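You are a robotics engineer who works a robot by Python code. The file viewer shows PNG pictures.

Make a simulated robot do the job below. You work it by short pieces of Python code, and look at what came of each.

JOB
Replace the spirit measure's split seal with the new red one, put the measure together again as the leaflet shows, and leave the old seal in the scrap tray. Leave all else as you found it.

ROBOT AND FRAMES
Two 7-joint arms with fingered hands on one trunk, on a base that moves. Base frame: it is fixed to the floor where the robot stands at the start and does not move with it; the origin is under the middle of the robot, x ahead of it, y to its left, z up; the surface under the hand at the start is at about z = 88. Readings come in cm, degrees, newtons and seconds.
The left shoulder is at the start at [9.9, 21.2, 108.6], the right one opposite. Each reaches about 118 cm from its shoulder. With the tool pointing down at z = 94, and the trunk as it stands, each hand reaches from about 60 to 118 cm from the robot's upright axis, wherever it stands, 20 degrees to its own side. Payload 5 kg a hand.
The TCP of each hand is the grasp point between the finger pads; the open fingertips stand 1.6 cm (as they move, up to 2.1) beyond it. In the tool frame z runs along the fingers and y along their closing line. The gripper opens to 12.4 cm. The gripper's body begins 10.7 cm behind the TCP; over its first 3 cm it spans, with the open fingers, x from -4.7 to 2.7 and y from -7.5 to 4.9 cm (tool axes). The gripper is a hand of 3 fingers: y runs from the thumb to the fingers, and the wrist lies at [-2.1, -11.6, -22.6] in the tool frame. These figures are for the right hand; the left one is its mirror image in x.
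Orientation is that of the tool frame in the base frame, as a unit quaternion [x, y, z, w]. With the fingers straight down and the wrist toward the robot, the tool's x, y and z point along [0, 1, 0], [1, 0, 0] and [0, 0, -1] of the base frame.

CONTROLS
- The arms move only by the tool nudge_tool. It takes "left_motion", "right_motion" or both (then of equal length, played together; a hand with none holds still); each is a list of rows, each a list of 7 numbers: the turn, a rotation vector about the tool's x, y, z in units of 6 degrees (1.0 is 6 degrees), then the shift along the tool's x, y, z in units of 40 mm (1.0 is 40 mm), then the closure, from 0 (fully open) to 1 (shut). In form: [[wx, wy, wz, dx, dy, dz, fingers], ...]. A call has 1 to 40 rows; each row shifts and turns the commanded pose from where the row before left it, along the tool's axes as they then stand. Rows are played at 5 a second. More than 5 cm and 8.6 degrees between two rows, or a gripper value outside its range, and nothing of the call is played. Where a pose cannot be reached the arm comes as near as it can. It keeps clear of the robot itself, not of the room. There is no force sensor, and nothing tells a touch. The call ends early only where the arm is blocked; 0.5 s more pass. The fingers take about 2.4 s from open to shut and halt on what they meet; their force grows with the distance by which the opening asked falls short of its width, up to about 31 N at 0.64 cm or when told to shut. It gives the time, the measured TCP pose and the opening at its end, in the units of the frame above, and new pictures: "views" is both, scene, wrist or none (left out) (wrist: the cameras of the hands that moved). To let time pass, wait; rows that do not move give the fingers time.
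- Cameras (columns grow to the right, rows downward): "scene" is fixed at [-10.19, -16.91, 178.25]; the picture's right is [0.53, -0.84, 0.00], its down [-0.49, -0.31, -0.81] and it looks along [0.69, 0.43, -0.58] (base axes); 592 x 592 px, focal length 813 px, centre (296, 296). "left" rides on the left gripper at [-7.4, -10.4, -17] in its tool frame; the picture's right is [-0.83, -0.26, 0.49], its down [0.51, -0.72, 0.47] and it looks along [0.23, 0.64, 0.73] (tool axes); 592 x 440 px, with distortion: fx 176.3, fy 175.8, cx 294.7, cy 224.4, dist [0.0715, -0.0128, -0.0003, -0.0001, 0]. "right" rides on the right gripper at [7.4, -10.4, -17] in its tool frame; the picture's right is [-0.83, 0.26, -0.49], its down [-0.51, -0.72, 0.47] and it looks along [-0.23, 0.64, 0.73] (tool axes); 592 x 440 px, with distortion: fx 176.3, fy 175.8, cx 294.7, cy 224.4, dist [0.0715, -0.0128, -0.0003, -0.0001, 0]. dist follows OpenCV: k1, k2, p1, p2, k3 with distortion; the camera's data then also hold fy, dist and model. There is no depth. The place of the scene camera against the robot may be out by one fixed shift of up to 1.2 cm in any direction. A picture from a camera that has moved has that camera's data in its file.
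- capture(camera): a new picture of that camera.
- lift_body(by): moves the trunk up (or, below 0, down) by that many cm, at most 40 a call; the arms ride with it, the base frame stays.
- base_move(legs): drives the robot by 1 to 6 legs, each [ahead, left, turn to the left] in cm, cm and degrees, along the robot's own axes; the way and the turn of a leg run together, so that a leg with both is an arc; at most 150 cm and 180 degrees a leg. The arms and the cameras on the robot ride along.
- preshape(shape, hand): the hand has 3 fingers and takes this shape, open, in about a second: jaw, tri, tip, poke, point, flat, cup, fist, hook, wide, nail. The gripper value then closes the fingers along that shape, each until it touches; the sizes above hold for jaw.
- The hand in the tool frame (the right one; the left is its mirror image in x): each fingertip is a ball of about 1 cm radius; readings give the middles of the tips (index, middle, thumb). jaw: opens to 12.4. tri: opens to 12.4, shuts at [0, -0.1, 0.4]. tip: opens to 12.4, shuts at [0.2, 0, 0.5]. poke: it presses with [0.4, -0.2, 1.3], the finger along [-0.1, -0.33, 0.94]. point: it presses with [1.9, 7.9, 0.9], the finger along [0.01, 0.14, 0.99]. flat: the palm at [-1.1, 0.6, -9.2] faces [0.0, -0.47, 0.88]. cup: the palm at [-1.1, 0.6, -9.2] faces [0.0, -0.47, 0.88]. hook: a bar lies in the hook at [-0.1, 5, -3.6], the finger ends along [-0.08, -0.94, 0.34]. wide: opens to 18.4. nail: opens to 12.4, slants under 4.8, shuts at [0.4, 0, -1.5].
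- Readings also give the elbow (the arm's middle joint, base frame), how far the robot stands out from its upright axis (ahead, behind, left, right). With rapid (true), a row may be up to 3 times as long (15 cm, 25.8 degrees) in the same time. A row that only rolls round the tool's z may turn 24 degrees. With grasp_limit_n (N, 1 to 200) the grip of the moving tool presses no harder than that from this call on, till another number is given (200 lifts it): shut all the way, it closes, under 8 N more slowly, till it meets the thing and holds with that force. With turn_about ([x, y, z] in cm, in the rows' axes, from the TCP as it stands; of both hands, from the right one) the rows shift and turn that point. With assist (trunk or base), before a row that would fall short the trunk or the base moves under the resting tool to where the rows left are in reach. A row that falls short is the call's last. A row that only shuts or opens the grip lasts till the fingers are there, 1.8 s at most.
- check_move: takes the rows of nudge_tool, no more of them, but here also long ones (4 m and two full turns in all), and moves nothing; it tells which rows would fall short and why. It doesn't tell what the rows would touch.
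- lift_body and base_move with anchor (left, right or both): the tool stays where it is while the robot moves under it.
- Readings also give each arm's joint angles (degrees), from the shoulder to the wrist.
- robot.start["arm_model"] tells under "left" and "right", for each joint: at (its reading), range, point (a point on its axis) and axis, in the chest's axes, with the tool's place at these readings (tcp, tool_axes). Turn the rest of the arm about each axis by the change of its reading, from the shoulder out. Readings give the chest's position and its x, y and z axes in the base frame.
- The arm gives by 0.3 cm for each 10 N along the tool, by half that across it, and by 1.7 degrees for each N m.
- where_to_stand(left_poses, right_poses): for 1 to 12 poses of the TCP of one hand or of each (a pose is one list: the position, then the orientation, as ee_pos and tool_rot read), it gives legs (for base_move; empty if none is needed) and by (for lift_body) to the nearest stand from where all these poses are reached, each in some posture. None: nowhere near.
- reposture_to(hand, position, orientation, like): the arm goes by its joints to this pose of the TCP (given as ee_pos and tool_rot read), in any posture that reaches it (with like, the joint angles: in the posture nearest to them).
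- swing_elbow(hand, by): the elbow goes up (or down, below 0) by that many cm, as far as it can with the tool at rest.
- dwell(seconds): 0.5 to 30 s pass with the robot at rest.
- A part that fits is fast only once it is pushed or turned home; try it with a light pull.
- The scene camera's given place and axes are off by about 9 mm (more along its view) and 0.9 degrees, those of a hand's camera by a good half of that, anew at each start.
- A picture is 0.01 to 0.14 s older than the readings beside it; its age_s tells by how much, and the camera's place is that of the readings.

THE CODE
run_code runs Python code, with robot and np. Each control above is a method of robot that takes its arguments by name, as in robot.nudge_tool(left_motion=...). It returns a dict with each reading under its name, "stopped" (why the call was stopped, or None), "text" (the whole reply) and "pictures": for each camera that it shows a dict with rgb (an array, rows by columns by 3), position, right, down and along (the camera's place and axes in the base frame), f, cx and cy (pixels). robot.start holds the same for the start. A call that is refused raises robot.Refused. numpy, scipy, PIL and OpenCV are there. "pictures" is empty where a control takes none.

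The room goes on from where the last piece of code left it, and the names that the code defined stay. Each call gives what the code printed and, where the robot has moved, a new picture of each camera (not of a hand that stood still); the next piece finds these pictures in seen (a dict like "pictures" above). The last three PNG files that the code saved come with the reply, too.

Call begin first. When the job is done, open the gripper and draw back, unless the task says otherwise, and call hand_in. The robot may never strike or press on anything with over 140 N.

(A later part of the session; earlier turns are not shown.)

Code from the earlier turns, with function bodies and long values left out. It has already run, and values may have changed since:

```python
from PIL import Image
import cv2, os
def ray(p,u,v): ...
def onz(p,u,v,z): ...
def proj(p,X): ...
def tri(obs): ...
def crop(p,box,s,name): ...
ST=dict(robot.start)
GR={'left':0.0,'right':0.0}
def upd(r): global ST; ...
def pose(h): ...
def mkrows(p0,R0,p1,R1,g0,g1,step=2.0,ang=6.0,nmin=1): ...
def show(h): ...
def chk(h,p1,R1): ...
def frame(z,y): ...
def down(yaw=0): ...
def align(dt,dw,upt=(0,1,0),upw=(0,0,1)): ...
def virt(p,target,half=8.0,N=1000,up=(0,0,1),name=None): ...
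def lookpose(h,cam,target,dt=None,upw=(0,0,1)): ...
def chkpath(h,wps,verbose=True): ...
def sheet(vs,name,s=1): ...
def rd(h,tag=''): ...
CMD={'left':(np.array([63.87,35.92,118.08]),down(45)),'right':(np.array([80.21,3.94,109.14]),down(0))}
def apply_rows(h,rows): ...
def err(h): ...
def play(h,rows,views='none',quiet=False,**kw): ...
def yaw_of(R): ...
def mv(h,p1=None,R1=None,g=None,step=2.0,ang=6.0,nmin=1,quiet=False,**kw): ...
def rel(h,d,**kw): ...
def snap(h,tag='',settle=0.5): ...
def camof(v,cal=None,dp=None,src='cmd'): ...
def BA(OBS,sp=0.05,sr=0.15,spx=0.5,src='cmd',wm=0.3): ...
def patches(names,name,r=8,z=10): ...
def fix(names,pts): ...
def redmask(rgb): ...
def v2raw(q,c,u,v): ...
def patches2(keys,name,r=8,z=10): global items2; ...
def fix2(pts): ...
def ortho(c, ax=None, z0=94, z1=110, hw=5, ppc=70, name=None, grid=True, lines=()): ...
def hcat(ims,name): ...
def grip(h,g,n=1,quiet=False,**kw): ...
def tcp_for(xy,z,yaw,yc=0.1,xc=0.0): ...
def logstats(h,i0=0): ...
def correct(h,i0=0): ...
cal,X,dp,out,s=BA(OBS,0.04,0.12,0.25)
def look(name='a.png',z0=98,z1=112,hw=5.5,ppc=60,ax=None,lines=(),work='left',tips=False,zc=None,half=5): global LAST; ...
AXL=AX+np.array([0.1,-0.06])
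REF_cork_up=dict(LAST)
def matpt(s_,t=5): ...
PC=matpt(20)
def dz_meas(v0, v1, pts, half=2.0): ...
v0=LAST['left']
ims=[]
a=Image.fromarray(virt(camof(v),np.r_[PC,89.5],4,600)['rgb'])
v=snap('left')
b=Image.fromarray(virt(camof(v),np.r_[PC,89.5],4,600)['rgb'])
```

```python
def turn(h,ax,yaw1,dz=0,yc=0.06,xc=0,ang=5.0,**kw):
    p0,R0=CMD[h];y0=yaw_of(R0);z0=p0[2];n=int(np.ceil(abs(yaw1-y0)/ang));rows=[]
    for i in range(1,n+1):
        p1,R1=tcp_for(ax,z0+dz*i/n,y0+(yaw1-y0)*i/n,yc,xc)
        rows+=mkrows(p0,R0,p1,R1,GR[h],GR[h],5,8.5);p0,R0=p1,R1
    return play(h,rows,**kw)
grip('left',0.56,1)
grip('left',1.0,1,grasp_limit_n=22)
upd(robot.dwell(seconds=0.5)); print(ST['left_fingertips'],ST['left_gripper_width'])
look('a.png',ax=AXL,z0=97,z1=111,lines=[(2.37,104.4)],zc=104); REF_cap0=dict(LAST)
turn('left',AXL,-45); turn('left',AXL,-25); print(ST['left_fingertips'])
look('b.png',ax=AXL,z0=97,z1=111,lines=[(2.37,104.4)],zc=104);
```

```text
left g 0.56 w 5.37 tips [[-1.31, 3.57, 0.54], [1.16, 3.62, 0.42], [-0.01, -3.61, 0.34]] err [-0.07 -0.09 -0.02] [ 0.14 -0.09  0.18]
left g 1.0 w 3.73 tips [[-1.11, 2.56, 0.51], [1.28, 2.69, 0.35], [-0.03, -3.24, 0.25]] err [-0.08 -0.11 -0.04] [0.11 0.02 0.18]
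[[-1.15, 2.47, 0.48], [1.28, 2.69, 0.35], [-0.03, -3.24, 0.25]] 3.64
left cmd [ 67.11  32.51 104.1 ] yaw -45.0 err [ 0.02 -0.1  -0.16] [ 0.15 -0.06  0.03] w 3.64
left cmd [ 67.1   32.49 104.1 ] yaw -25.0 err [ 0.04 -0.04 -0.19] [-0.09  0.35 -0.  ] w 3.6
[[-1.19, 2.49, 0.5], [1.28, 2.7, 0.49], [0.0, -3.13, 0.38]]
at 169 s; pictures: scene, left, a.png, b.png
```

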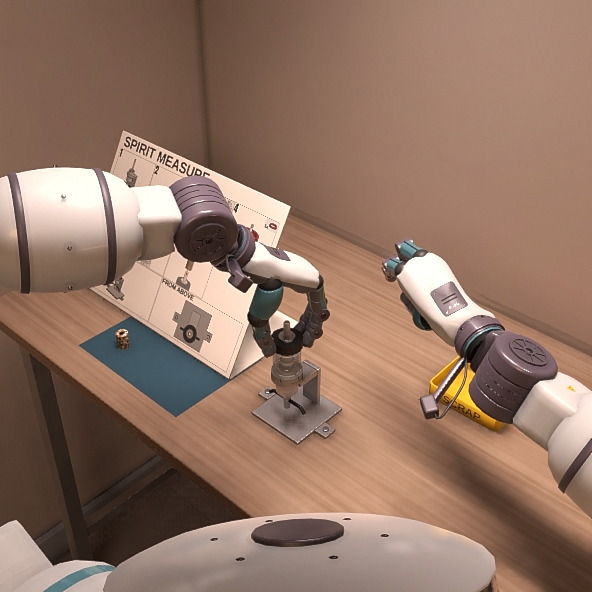

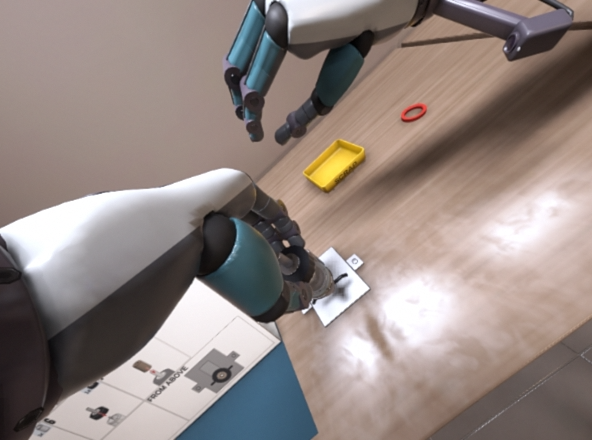

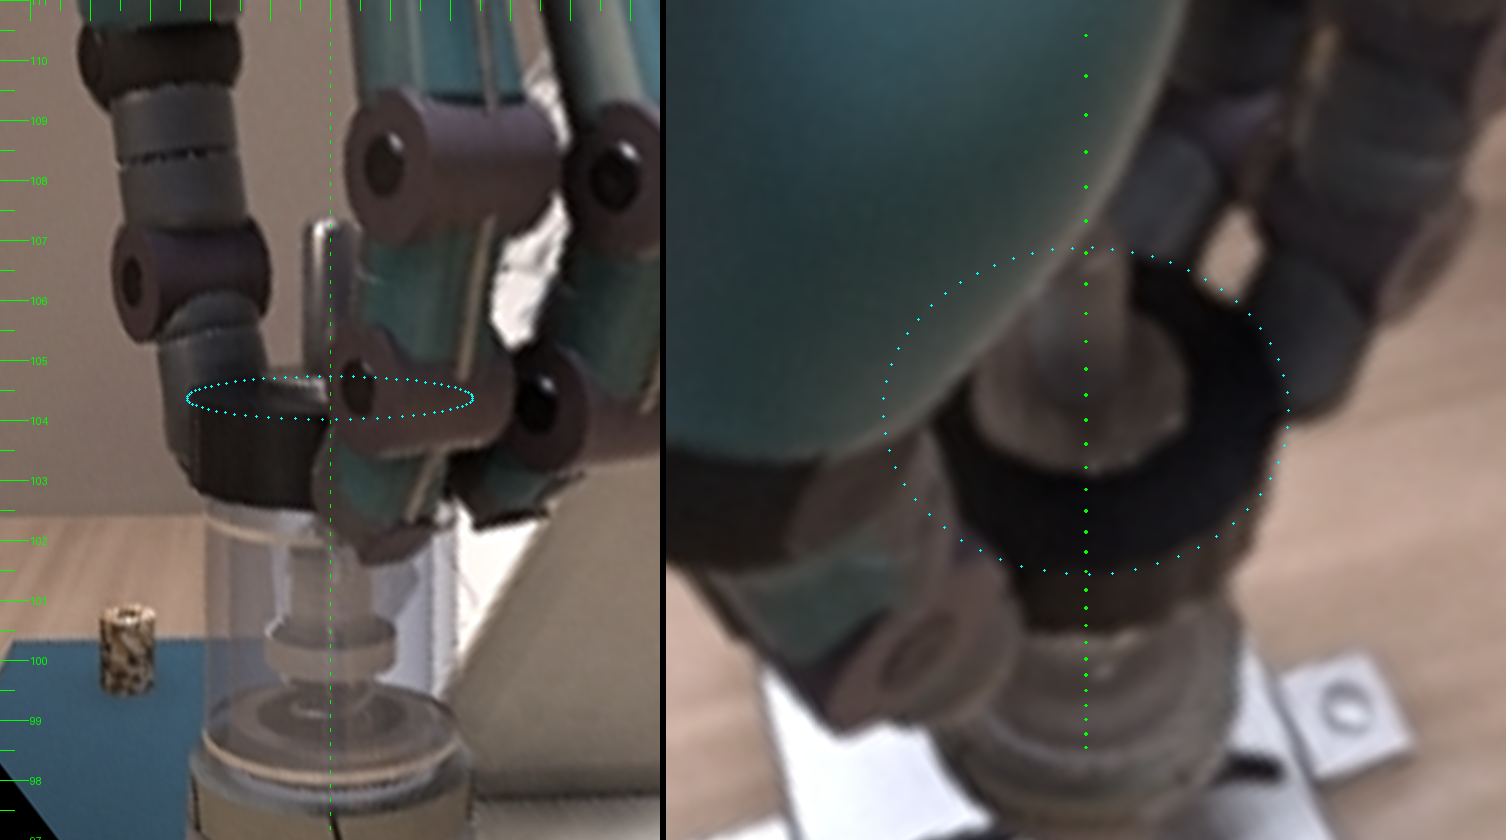

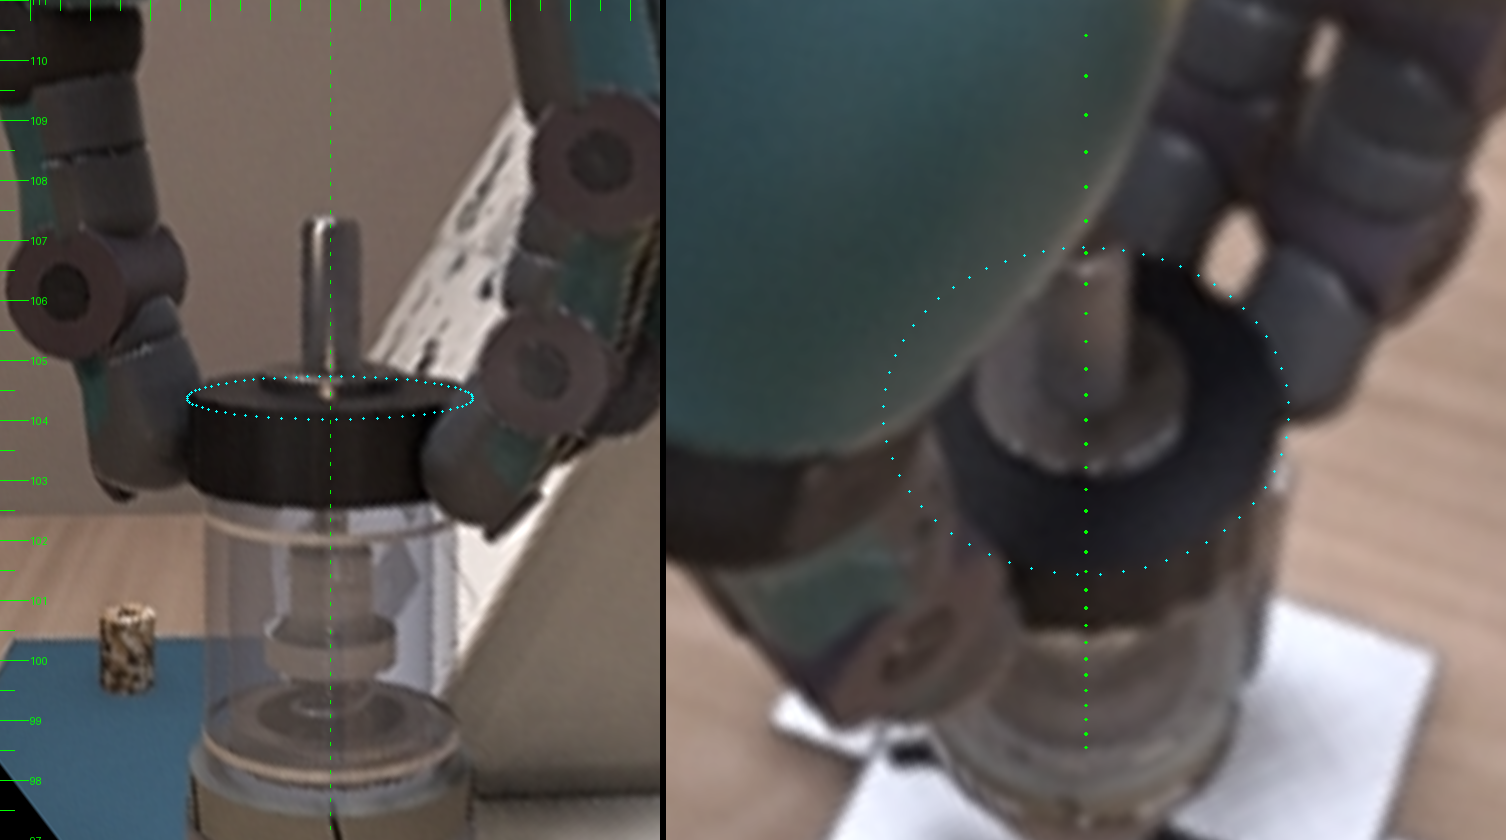

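```python
def shift(v0,v1,z0,z1,hw,ax=None,ppc=40,init=(0,0)):
    ax=AXL if ax is None else ax
    a=ortho(camof(v0),ax,z0,z1,hw,ppc,grid=False).raw
    m=1.2
    b=ortho(camof(v1),ax,z0-m,z1+m,hw+m,ppc,grid=False).raw
    a=cv2.cvtColor(a,cv2.COLOR_RGB2GRAY).astype(np.float32);b=cv2.cvtColor(b,cv2.COLOR_RGB2GRAY).astype(np.float32)
    r=cv2.matchTemplate(b,a,cv2.TM_CCOEFF_NORMED);_,sc,_,(x,y)=cv2.minMaxLoc(r)
    return np.round([x/ppc-m,-(y/ppc-m),sc],3)
OB0=REF_cork_up['right']
def capz(v=None):
    v=snap('right') if v is None else v
    a=shift(OB0,v,106.3,107.75,0.8);b=shift(OB0,v,95,98.2,2.8)
    print('tube',a,'body',b,'rise %.3f'%(a[1]-b[1])); return v
capz(LAST['right'])
turn('left',AXL,10,dz=0.05); capz()
turn('left',AXL,45,dz=0.05); capz()
rel('left',[0,0,0.3],step=0.15); capz()
look('a.png',ax=AXL,z0=97,z1=111,lines=[(2.37,104.4)],zc=104); show('left')
```

```text
tube [0.   0.05 0.94] body [ 0.   -0.    0.92] rise 0.050
left cmd [ 67.09  32.45 104.15] yaw 10.0 err [ 0.2   0.2  -0.22] [-0.32 -0.03  0.3 ] w 3.6
tube [0.   0.3  0.55] body [-0.03  0.03  0.91] rise 0.275
left cmd [ 67.11  32.42 104.2 ] yaw 45.0 err [ 0.17  0.2  -0.26] [ 0.02 -0.26  0.18] w 3.63
tube [0.   0.1  0.73] body [ 0.  -0.   0.9] rise 0.100
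left cmd [ 67.11  32.42 104.5 ] yaw 45.0 err [-0.04  0.13 -0.37] [ 0.11 -0.04  0.18] w 3.62
tube [-0.03  0.12  0.78] body [-0.03  0.03  0.88] rise 0.100
left pos [ 67.05  32.58 104.12] z [ 0.  0. -1.] y [0.71 0.71 0.  ] w 3.65 J [14.3, 134.8, 29.7, 122.0, 87.5, -74.5, 103.0] el [25.85, 53.9, 140.03] stop None
at 175 s; pictures: scene, left, a.png
```

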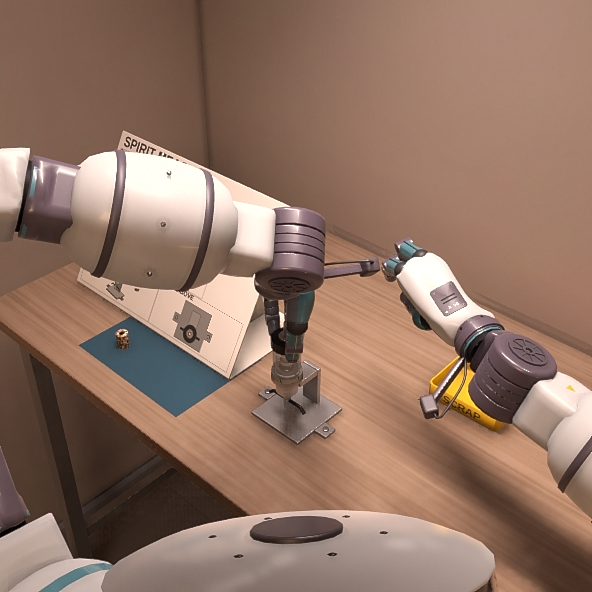

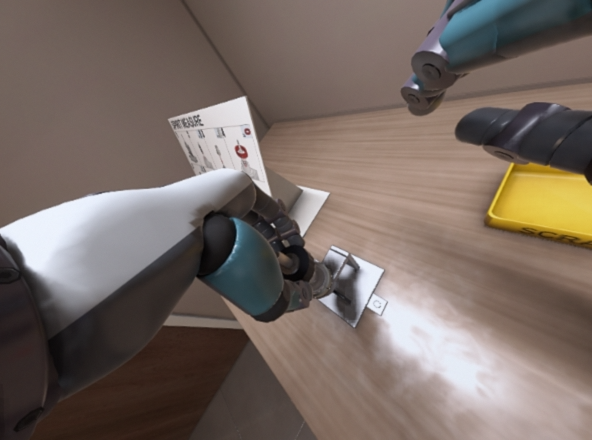

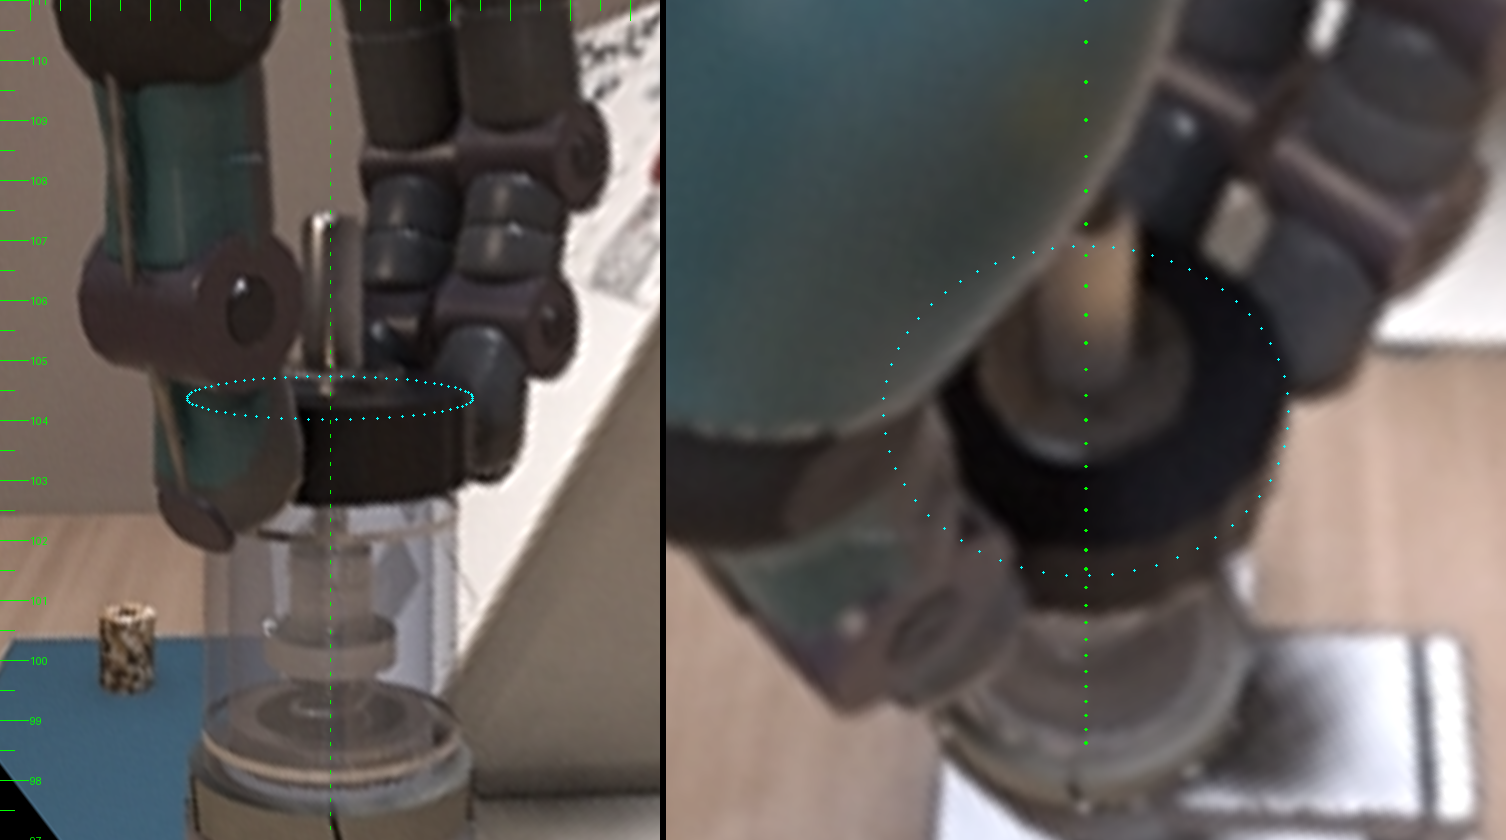

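```python
TURNED=110
def release(h,g=0.42):
    play(h,[[0,0,0,0,0,0,x] for x in(0.75,0.68,0.62,0.55,g,g)],quiet=True)
def stroke_open(z):
    global TURNED
    release('left')
    turn('left',AXL,-65,dz=z-CMD['left'][0][2],ang=8,quiet=True); capz()
    grip('left',0.56,1,quiet=True); grip('left',1.0,1,grasp_limit_n=22); upd(robot.dwell(seconds=0.5))
    turn('left',AXL,-25,dz=0.1); TURNED+=40; print(TURNED); capz()
    turn('left',AXL,45,dz=0.1); TURNED+=70; print(TURNED); capz()
    rel('left',[0,0,0.25],step=0.15); capz()
rel('left',[0,0,-0.25],step=0.15)
stroke_open(104.25)
look('a.png',ax=AXL,z0=97,z1=111,lines=[(2.37,104.4)],zc=104);
```

```text
left cmd [ 67.11  32.42 104.25] yaw 45.0 err [-0.07  0.16 -0.17] [ 0.11 -0.04  0.08] w 3.67
tube [0.   0.07 0.96] body [ 0.   -0.    0.93] rise 0.075
left g 1.0 w 3.67 tips [[-1.2, 2.61, 0.49], [1.19, 2.45, 0.48], [-0.05, -3.25, 0.29]] err [ 0.   -0.1   0.06] [ 0.02 -0.11 -0.18]
left cmd [ 67.1   32.49 104.35] yaw -25.0 err [ 0.1  -0.15 -0.13] [-0.22  0.13  0.09] w 3.48
150
tube [-0.03  0.12  0.95] body [0.   0.03 0.94] rise 0.100
left cmd [ 67.11  32.42 104.45] yaw 45.0 err [-0.03  0.19 -0.19] [-0.11  0.04  0.08] w 3.45
220
tube [0.03 0.17 0.67] body [0.03 0.03 0.89] rise 0.150
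left cmd [ 67.11  32.42 104.7 ] yaw 45.0 err [-0.04  0.17 -0.4 ] [ 0.19  0.17 -0.03] w 3.43
tube [-0.03  0.23  0.73] body [-0.03  0.05  0.88] rise 0.175
at 194 s; pictures: scene, left, a.png
```

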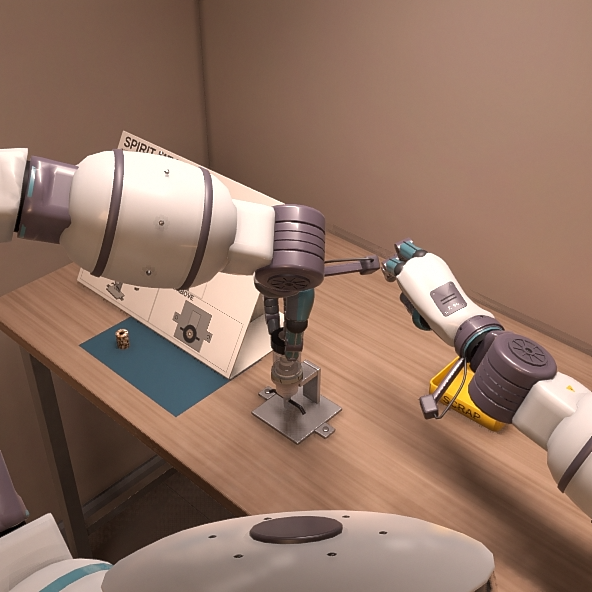

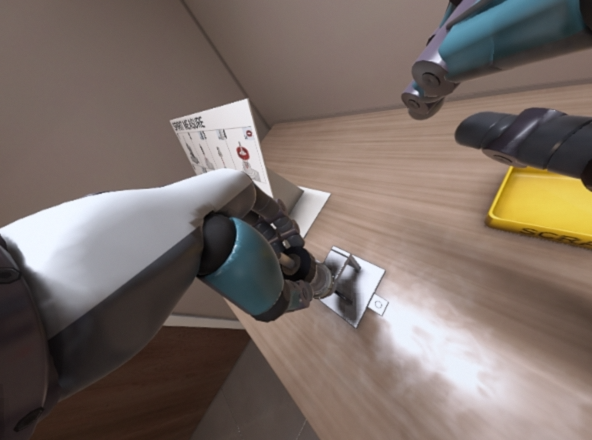

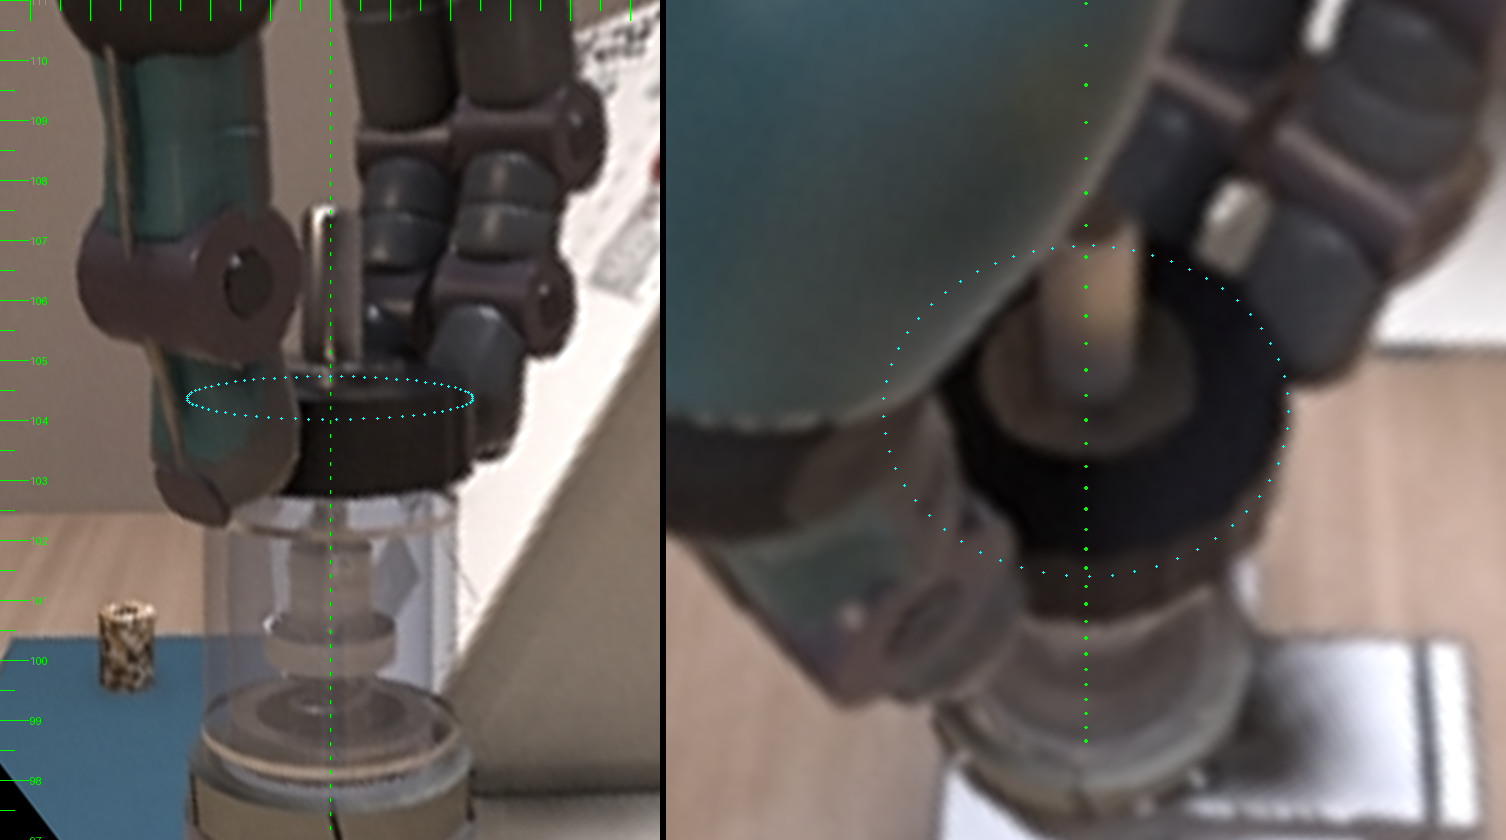

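```python
rel('left',[0,0,-0.3],step=0.15)
stroke_open(104.25)
look('a.png',ax=AXL,z0=97,z1=111,lines=[(2.37,104.4)],zc=104);
```

```text
left cmd [ 67.11  32.42 104.4 ] yaw 45.0 err [-0.03  0.16 -0.15] [ 0.17 -0.19  0.08] w 3.43
tube [-0.03  0.17  0.96] body [-0.03  0.07  0.92] rise 0.100
left g 1.0 w 3.46 tips [[-1.34, 2.42, 0.48], [1.29, 2.53, 0.52], [-0.05, -3.4, 0.37]] err [-0.08 -0.27 -0.02] [ 0.07 -0.34  0.18]
left cmd [ 67.1   32.49 104.35] yaw -25.0 err [ 0.17 -0.08  0.  ] [0.   0.   0.09] w 3.33
260
tube [-0.07  0.23  0.92] body [-0.05  0.1   0.94] rise 0.125
left cmd [ 67.11  32.42 104.45] yaw 45.0 err [ 0.13  0.03 -0.18] [ 0.19 -0.45 -0.03] w 3.35
330
tube [-0.07  0.33  0.74] body [-0.07  0.1   0.89] rise 0.225
left cmd [ 67.11  32.42 104.7 ] yaw 45.0 err [ 0.14  0.02 -0.41] [ 0.23 -0.34  0.08] w 3.33
tube [-0.12  0.35  0.73] body [-0.12  0.12  0.87] rise 0.225
at 213 s; pictures: scene, a.png
```

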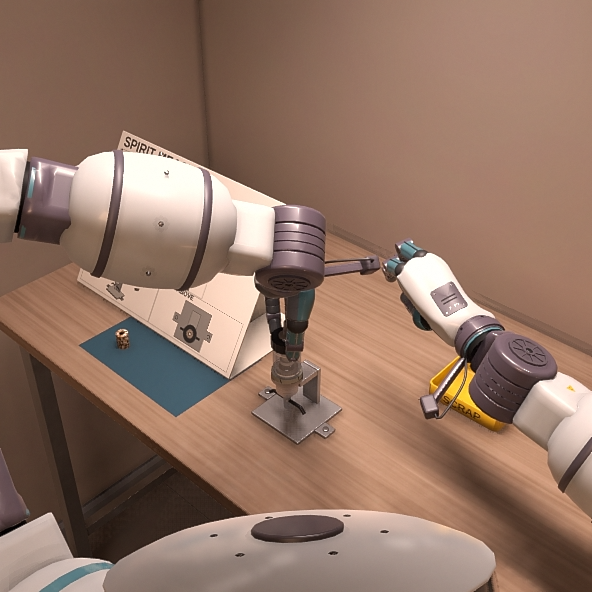

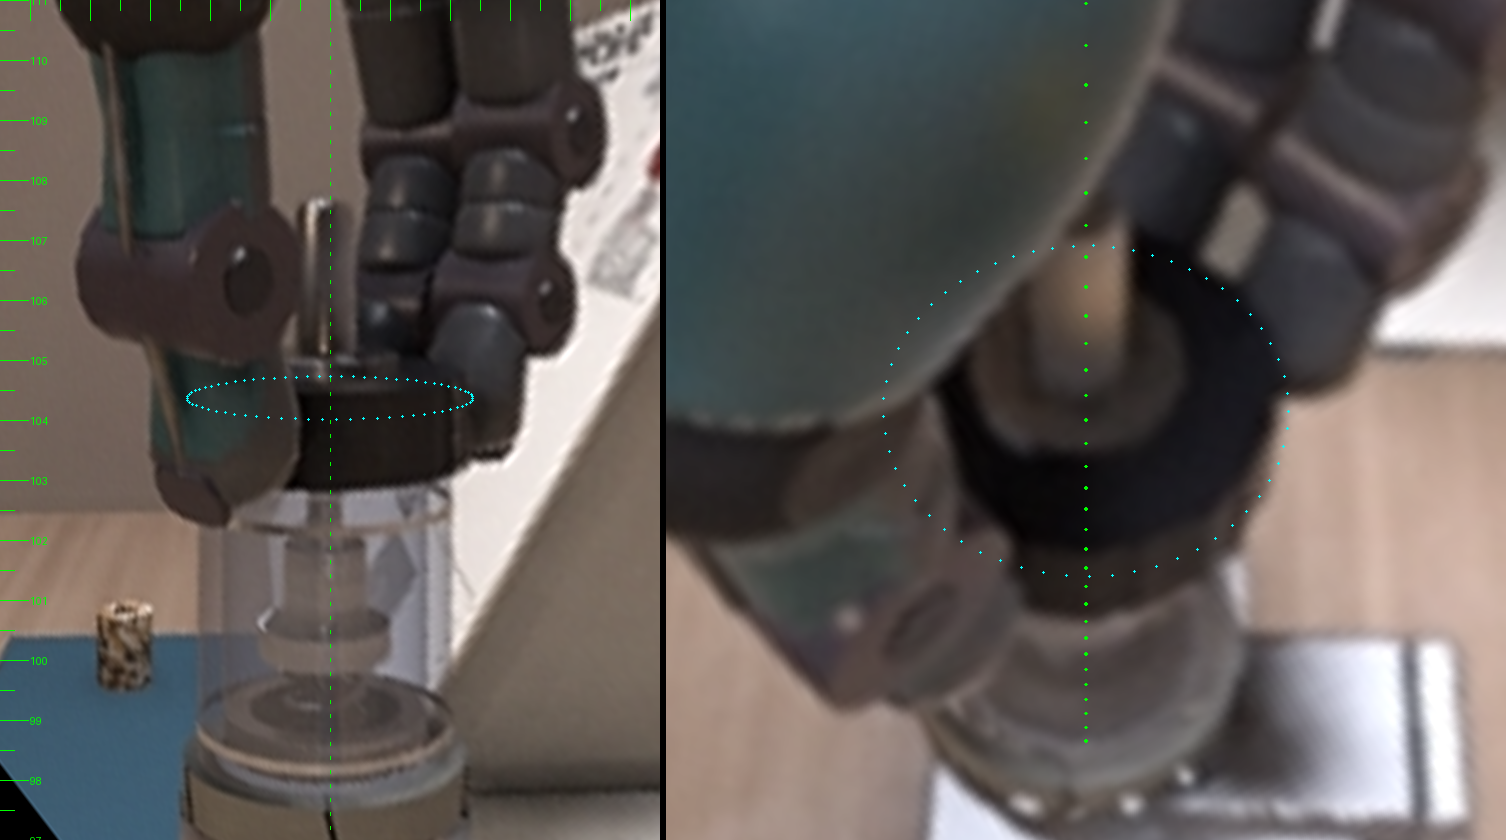

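```python
rd('right');print(err('right'))
rel('left',[0,0,-0.3],step=0.15)
release('left'); capz(); rd('right');print(err('right'))
look('a.png',ax=AXL,z0=97,z1=111,lines=[(2.37,104.6)],zc=104);
turn('left',AXL,-65,dz=104.3-CMD['left'][0][2],ang=8); capz(); rd('right');print(err('right'))
look('b.png',ax=AXL,z0=97,z1=111,lines=[(2.37,104.6)],zc=104);
```

```text
[79.8, 21.01, 110.36] [0.206, 0.844, 0.415, 0.271] [8.49, 0.12, 109.77] [-0.21, 0.2, -0.1] 212.7
(array([ 0.08,  0.31, -0.26]), array([-0.12,  0.23,  0.14]))
left cmd [ 67.11  32.42 104.4 ] yaw 45.0 err [ 0.14  0.01 -0.15] [ 0.23 -0.34  0.08] w 3.36
tube [0.   0.23 0.97] body [0.   0.05 0.88] rise 0.175
 [79.65, 20.9, 110.43] [0.207, 0.843, 0.415, 0.272] [8.29, 0.11, 109.67] [-0.21, 0.2, -0.1] 216.6
(array([-0.07,  0.2 , -0.19]), array([-0.07,  0.15, -0.03]))
left cmd [ 67.13  32.52 104.3 ] yaw -65.0 err [-0.15 -0.15 -0.03] [-0.25  0.06 -0.18] w 7.11
tube [0.   0.23 0.95] body [0.   0.05 0.92] rise 0.175
 [79.65, 20.9, 110.43] [0.207, 0.843, 0.415, 0.272] [8.3, 0.11, 109.67] [-0.21, 0.2, -0.1] 221.0
(array([-0.07,  0.2 , -0.19]), array([-0.07,  0.15, -0.03]))
at 221 s; pictures: scene, left, a.png, b.png
```

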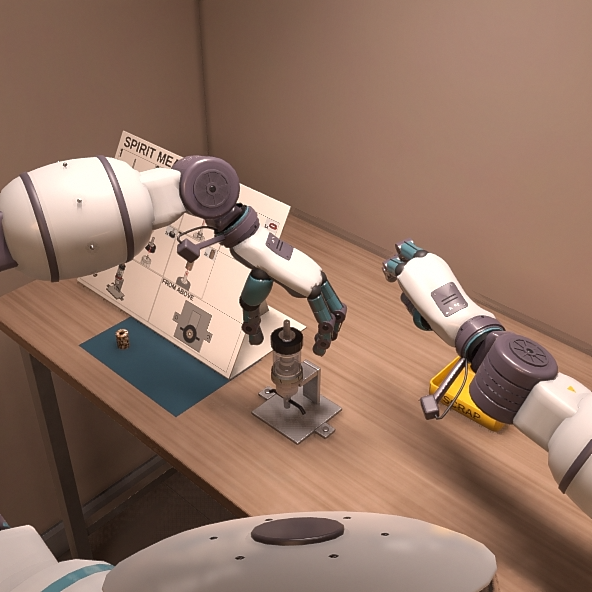

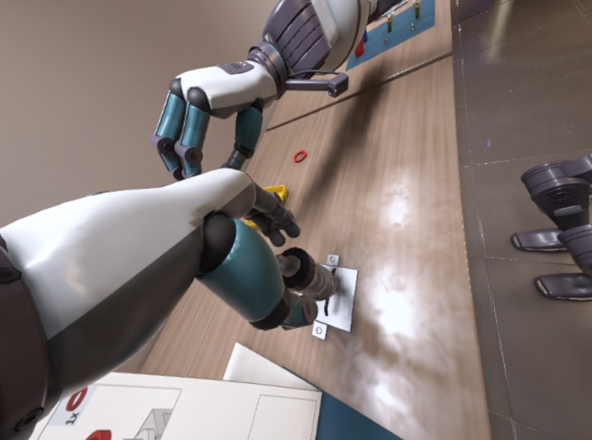

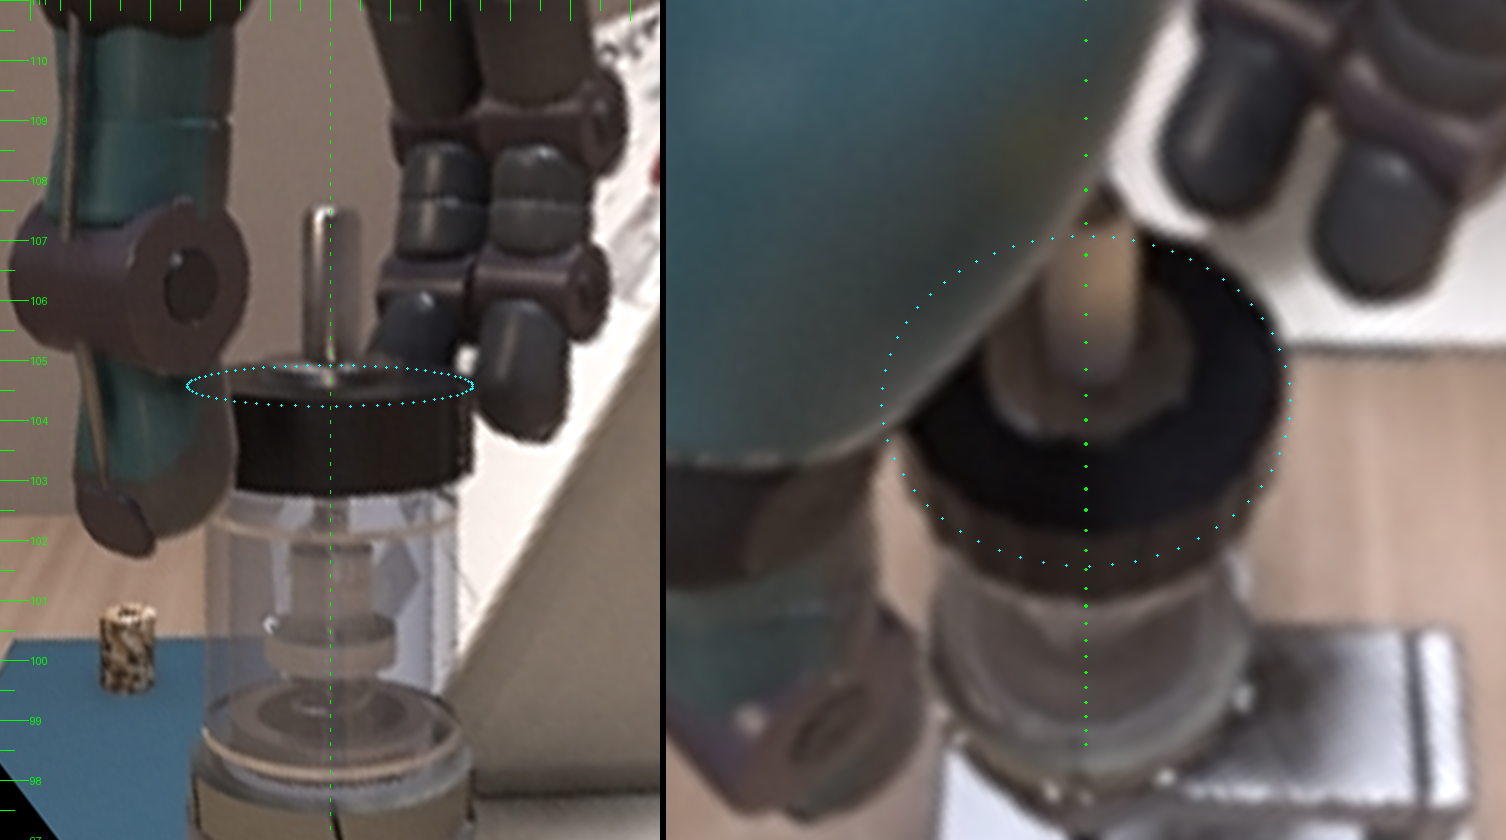

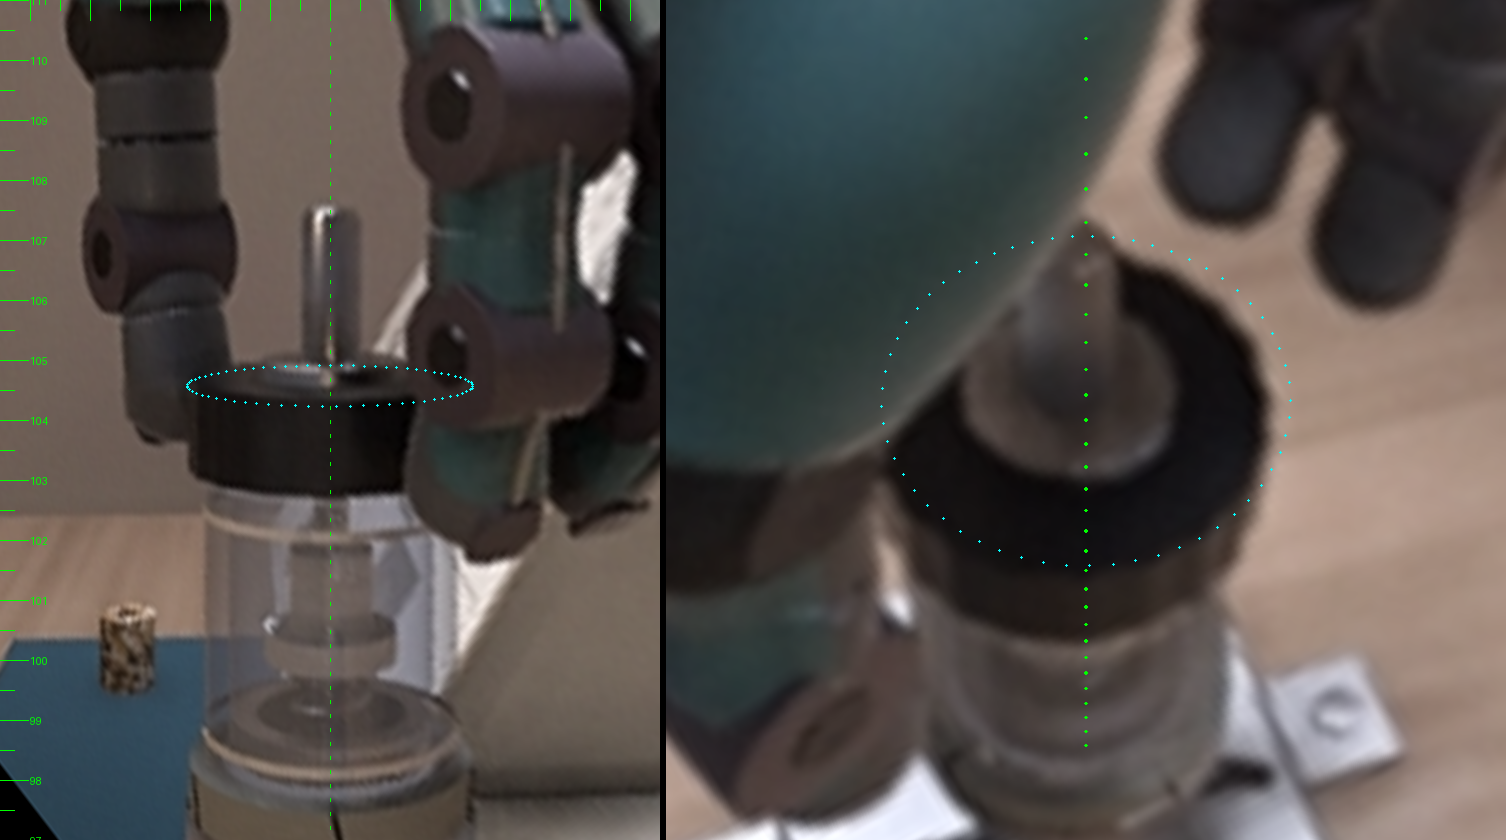

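```python
AXT=AXL+np.array([-0.08,0.17])
mv('left',*tcp_for(AXT,104.3,-65,0.06))
grip('left',0.56,1,quiet=True); grip('left',1.0,1,grasp_limit_n=18); upd(robot.dwell(seconds=0.5))
turn('left',AXT,-25,dz=0.25); TURNED+=40; print(TURNED); capz()
look('a.png',ax=AXL,z0=97,z1=111,lines=[(2.37,104.6)],zc=104);
turn('left',AXL+[-0.04,0.08],45,dz=0.1); TURNED+=70; print(TURNED); capz()
rel('left',[0,0,0.15],step=0.15); capz()
look('b.png',ax=AXL,z0=97,z1=111,lines=[(2.37,104.6)],zc=104);
```

```text
left cmd [ 67.05  32.69 104.3 ] yaw -65.0 err [-0.13 -0.02 -0.06] [-0.25  0.06  0.07] w 7.11
left g 1.0 w 3.85 tips [[-1.22, 2.53, 0.42], [1.27, 2.85, 0.5], [0.02, -3.12, 0.29]] err [-0.12 -0.04 -0.07] [-0.25  0.06 -0.04]
left cmd [ 67.02  32.66 104.55] yaw -25.0 err [-0.04 -0.21 -0.26] [ 0.28 -0.23  0.09] w 3.68
370
tube [-0.05  0.28  0.92] body [-0.05  0.07  0.94] rise 0.200
left cmd [ 67.07  32.5  104.65] yaw 45.0 err [ 0.02 -0.02 -0.3 ] [-0.03 -0.36 -0.18] w 3.68
440
tube [-0.07  0.35  0.75] body [-0.05  0.1   0.89] rise 0.250
left cmd [ 67.07  32.5  104.8 ] yaw 45.0 err [ 0.01 -0.01 -0.41] [ 0.02 -0.26 -0.28] w 3.68
tube [-0.1   0.38  0.68] body [-0.1   0.1   0.87] rise 0.275
at 234 s; pictures: scene, left, a.png, b.png
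```

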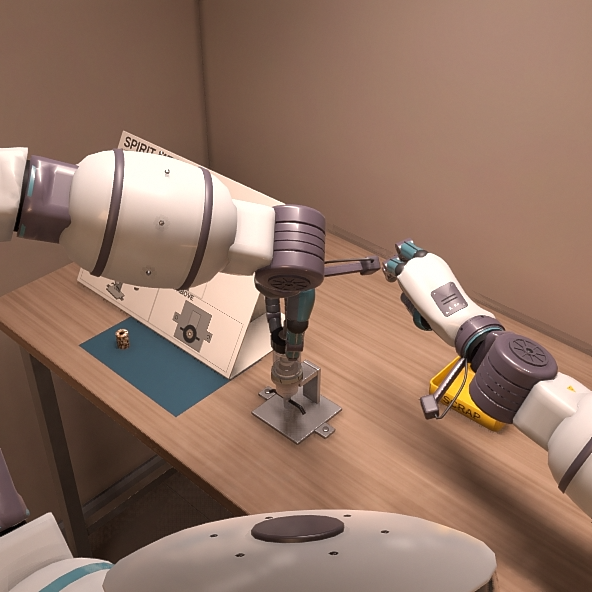

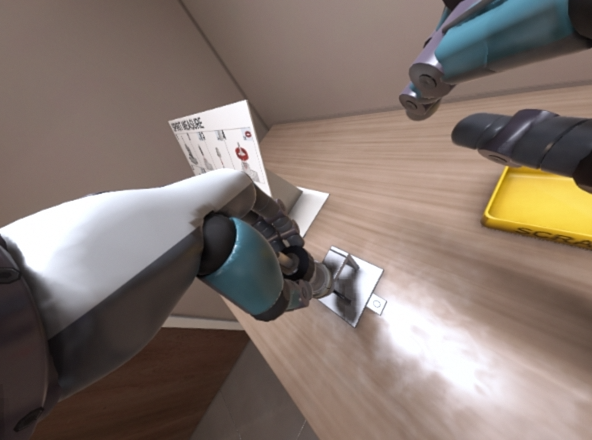

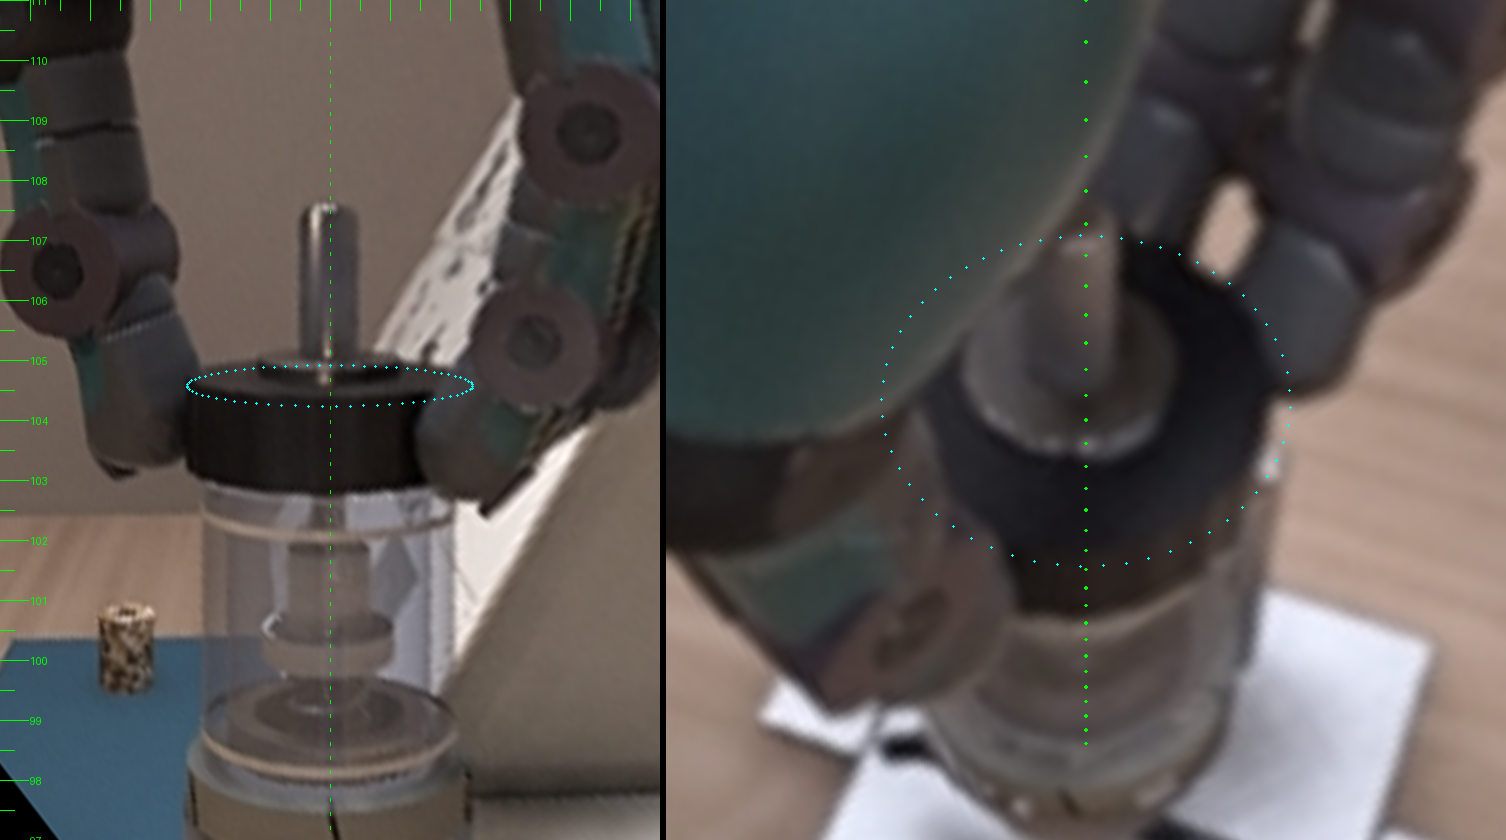

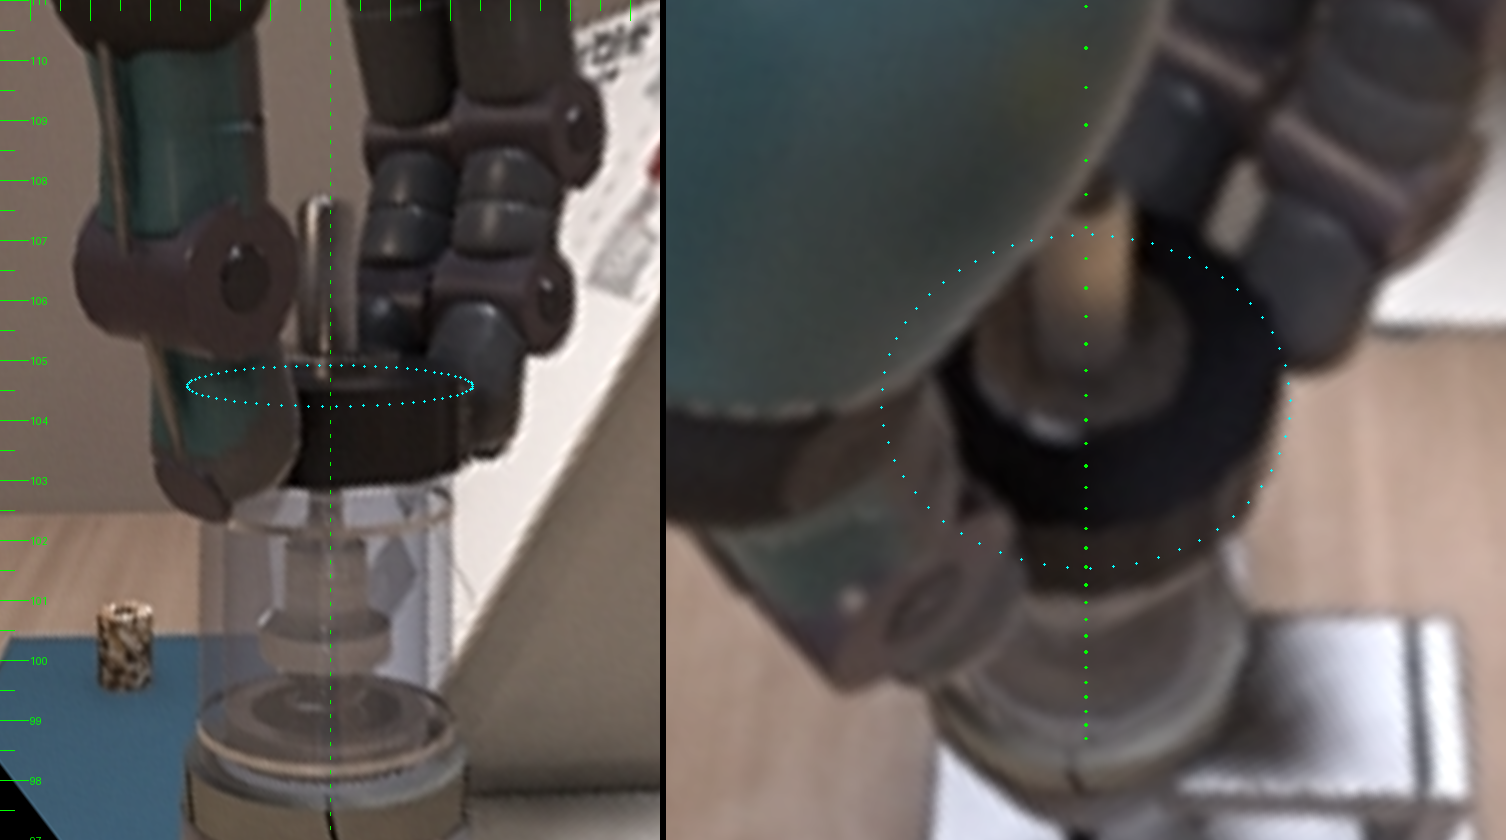

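```python
def stroke_open(z):
    global TURNED
    release('left')
    turn('left',AXT,-65,dz=z-CMD['left'][0][2],ang=8,quiet=True); capz()
    grip('left',0.56,1,quiet=True); grip('left',1.0,1,grasp_limit_n=18); upd(robot.dwell(seconds=0.5))
    turn('left',AXT,-25,dz=0.25); TURNED+=40; print(TURNED); capz()
    turn('left',AXL+[-0.04,0.08],45,dz=0.1); TURNED+=70; print(TURNED); capz()
    rel('left',[0,0,0.15],step=0.15); capz()
rel('left',[0,0,-0.3],step=0.15)
stroke_open(104.35)
look('b.png',ax=AXL,z0=97,z1=111,lines=[(2.37,104.6)],zc=104);
```

```text
left cmd [ 67.07  32.5  104.5 ] yaw 45.0 err [ 0.05 -0.04 -0.14] [-0.03 -0.36 -0.28] w 3.66
tube [-0.03  0.3   0.94] body [0.   0.05 0.92] rise 0.250
left g 1.0 w 3.86 tips [[-1.19, 2.73, 0.46], [1.33, 2.96, 0.48], [0.0, -3.13, 0.32]] err [-0.11 -0.16  0.05] [-0.14  0.09 -0.29]
left cmd [ 67.02  32.66 104.6 ] yaw -25.0 err [ 0.01 -0.29 -0.19] [-0.16  0.04  0.09] w 3.7
480
tube [-0.05  0.35  0.93] body [-0.05  0.07  0.94] rise 0.275
left cmd [ 67.07  32.5  104.7 ] yaw 45.0 err [ 0.07 -0.06 -0.25] [-0.09 -0.21 -0.03] w 3.58
550
tube [-0.1   0.4   0.73] body [-0.07  0.1   0.88] rise 0.300
left cmd [ 67.07  32.5  104.85] yaw 45.0 err [ 0.1  -0.06 -0.41] [0.   0.   0.08] w 3.68
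tube [-0.07  0.42  0.72] body [-0.07  0.1   0.89] rise 0.325
at 252 s; pictures: scene, b.png
```

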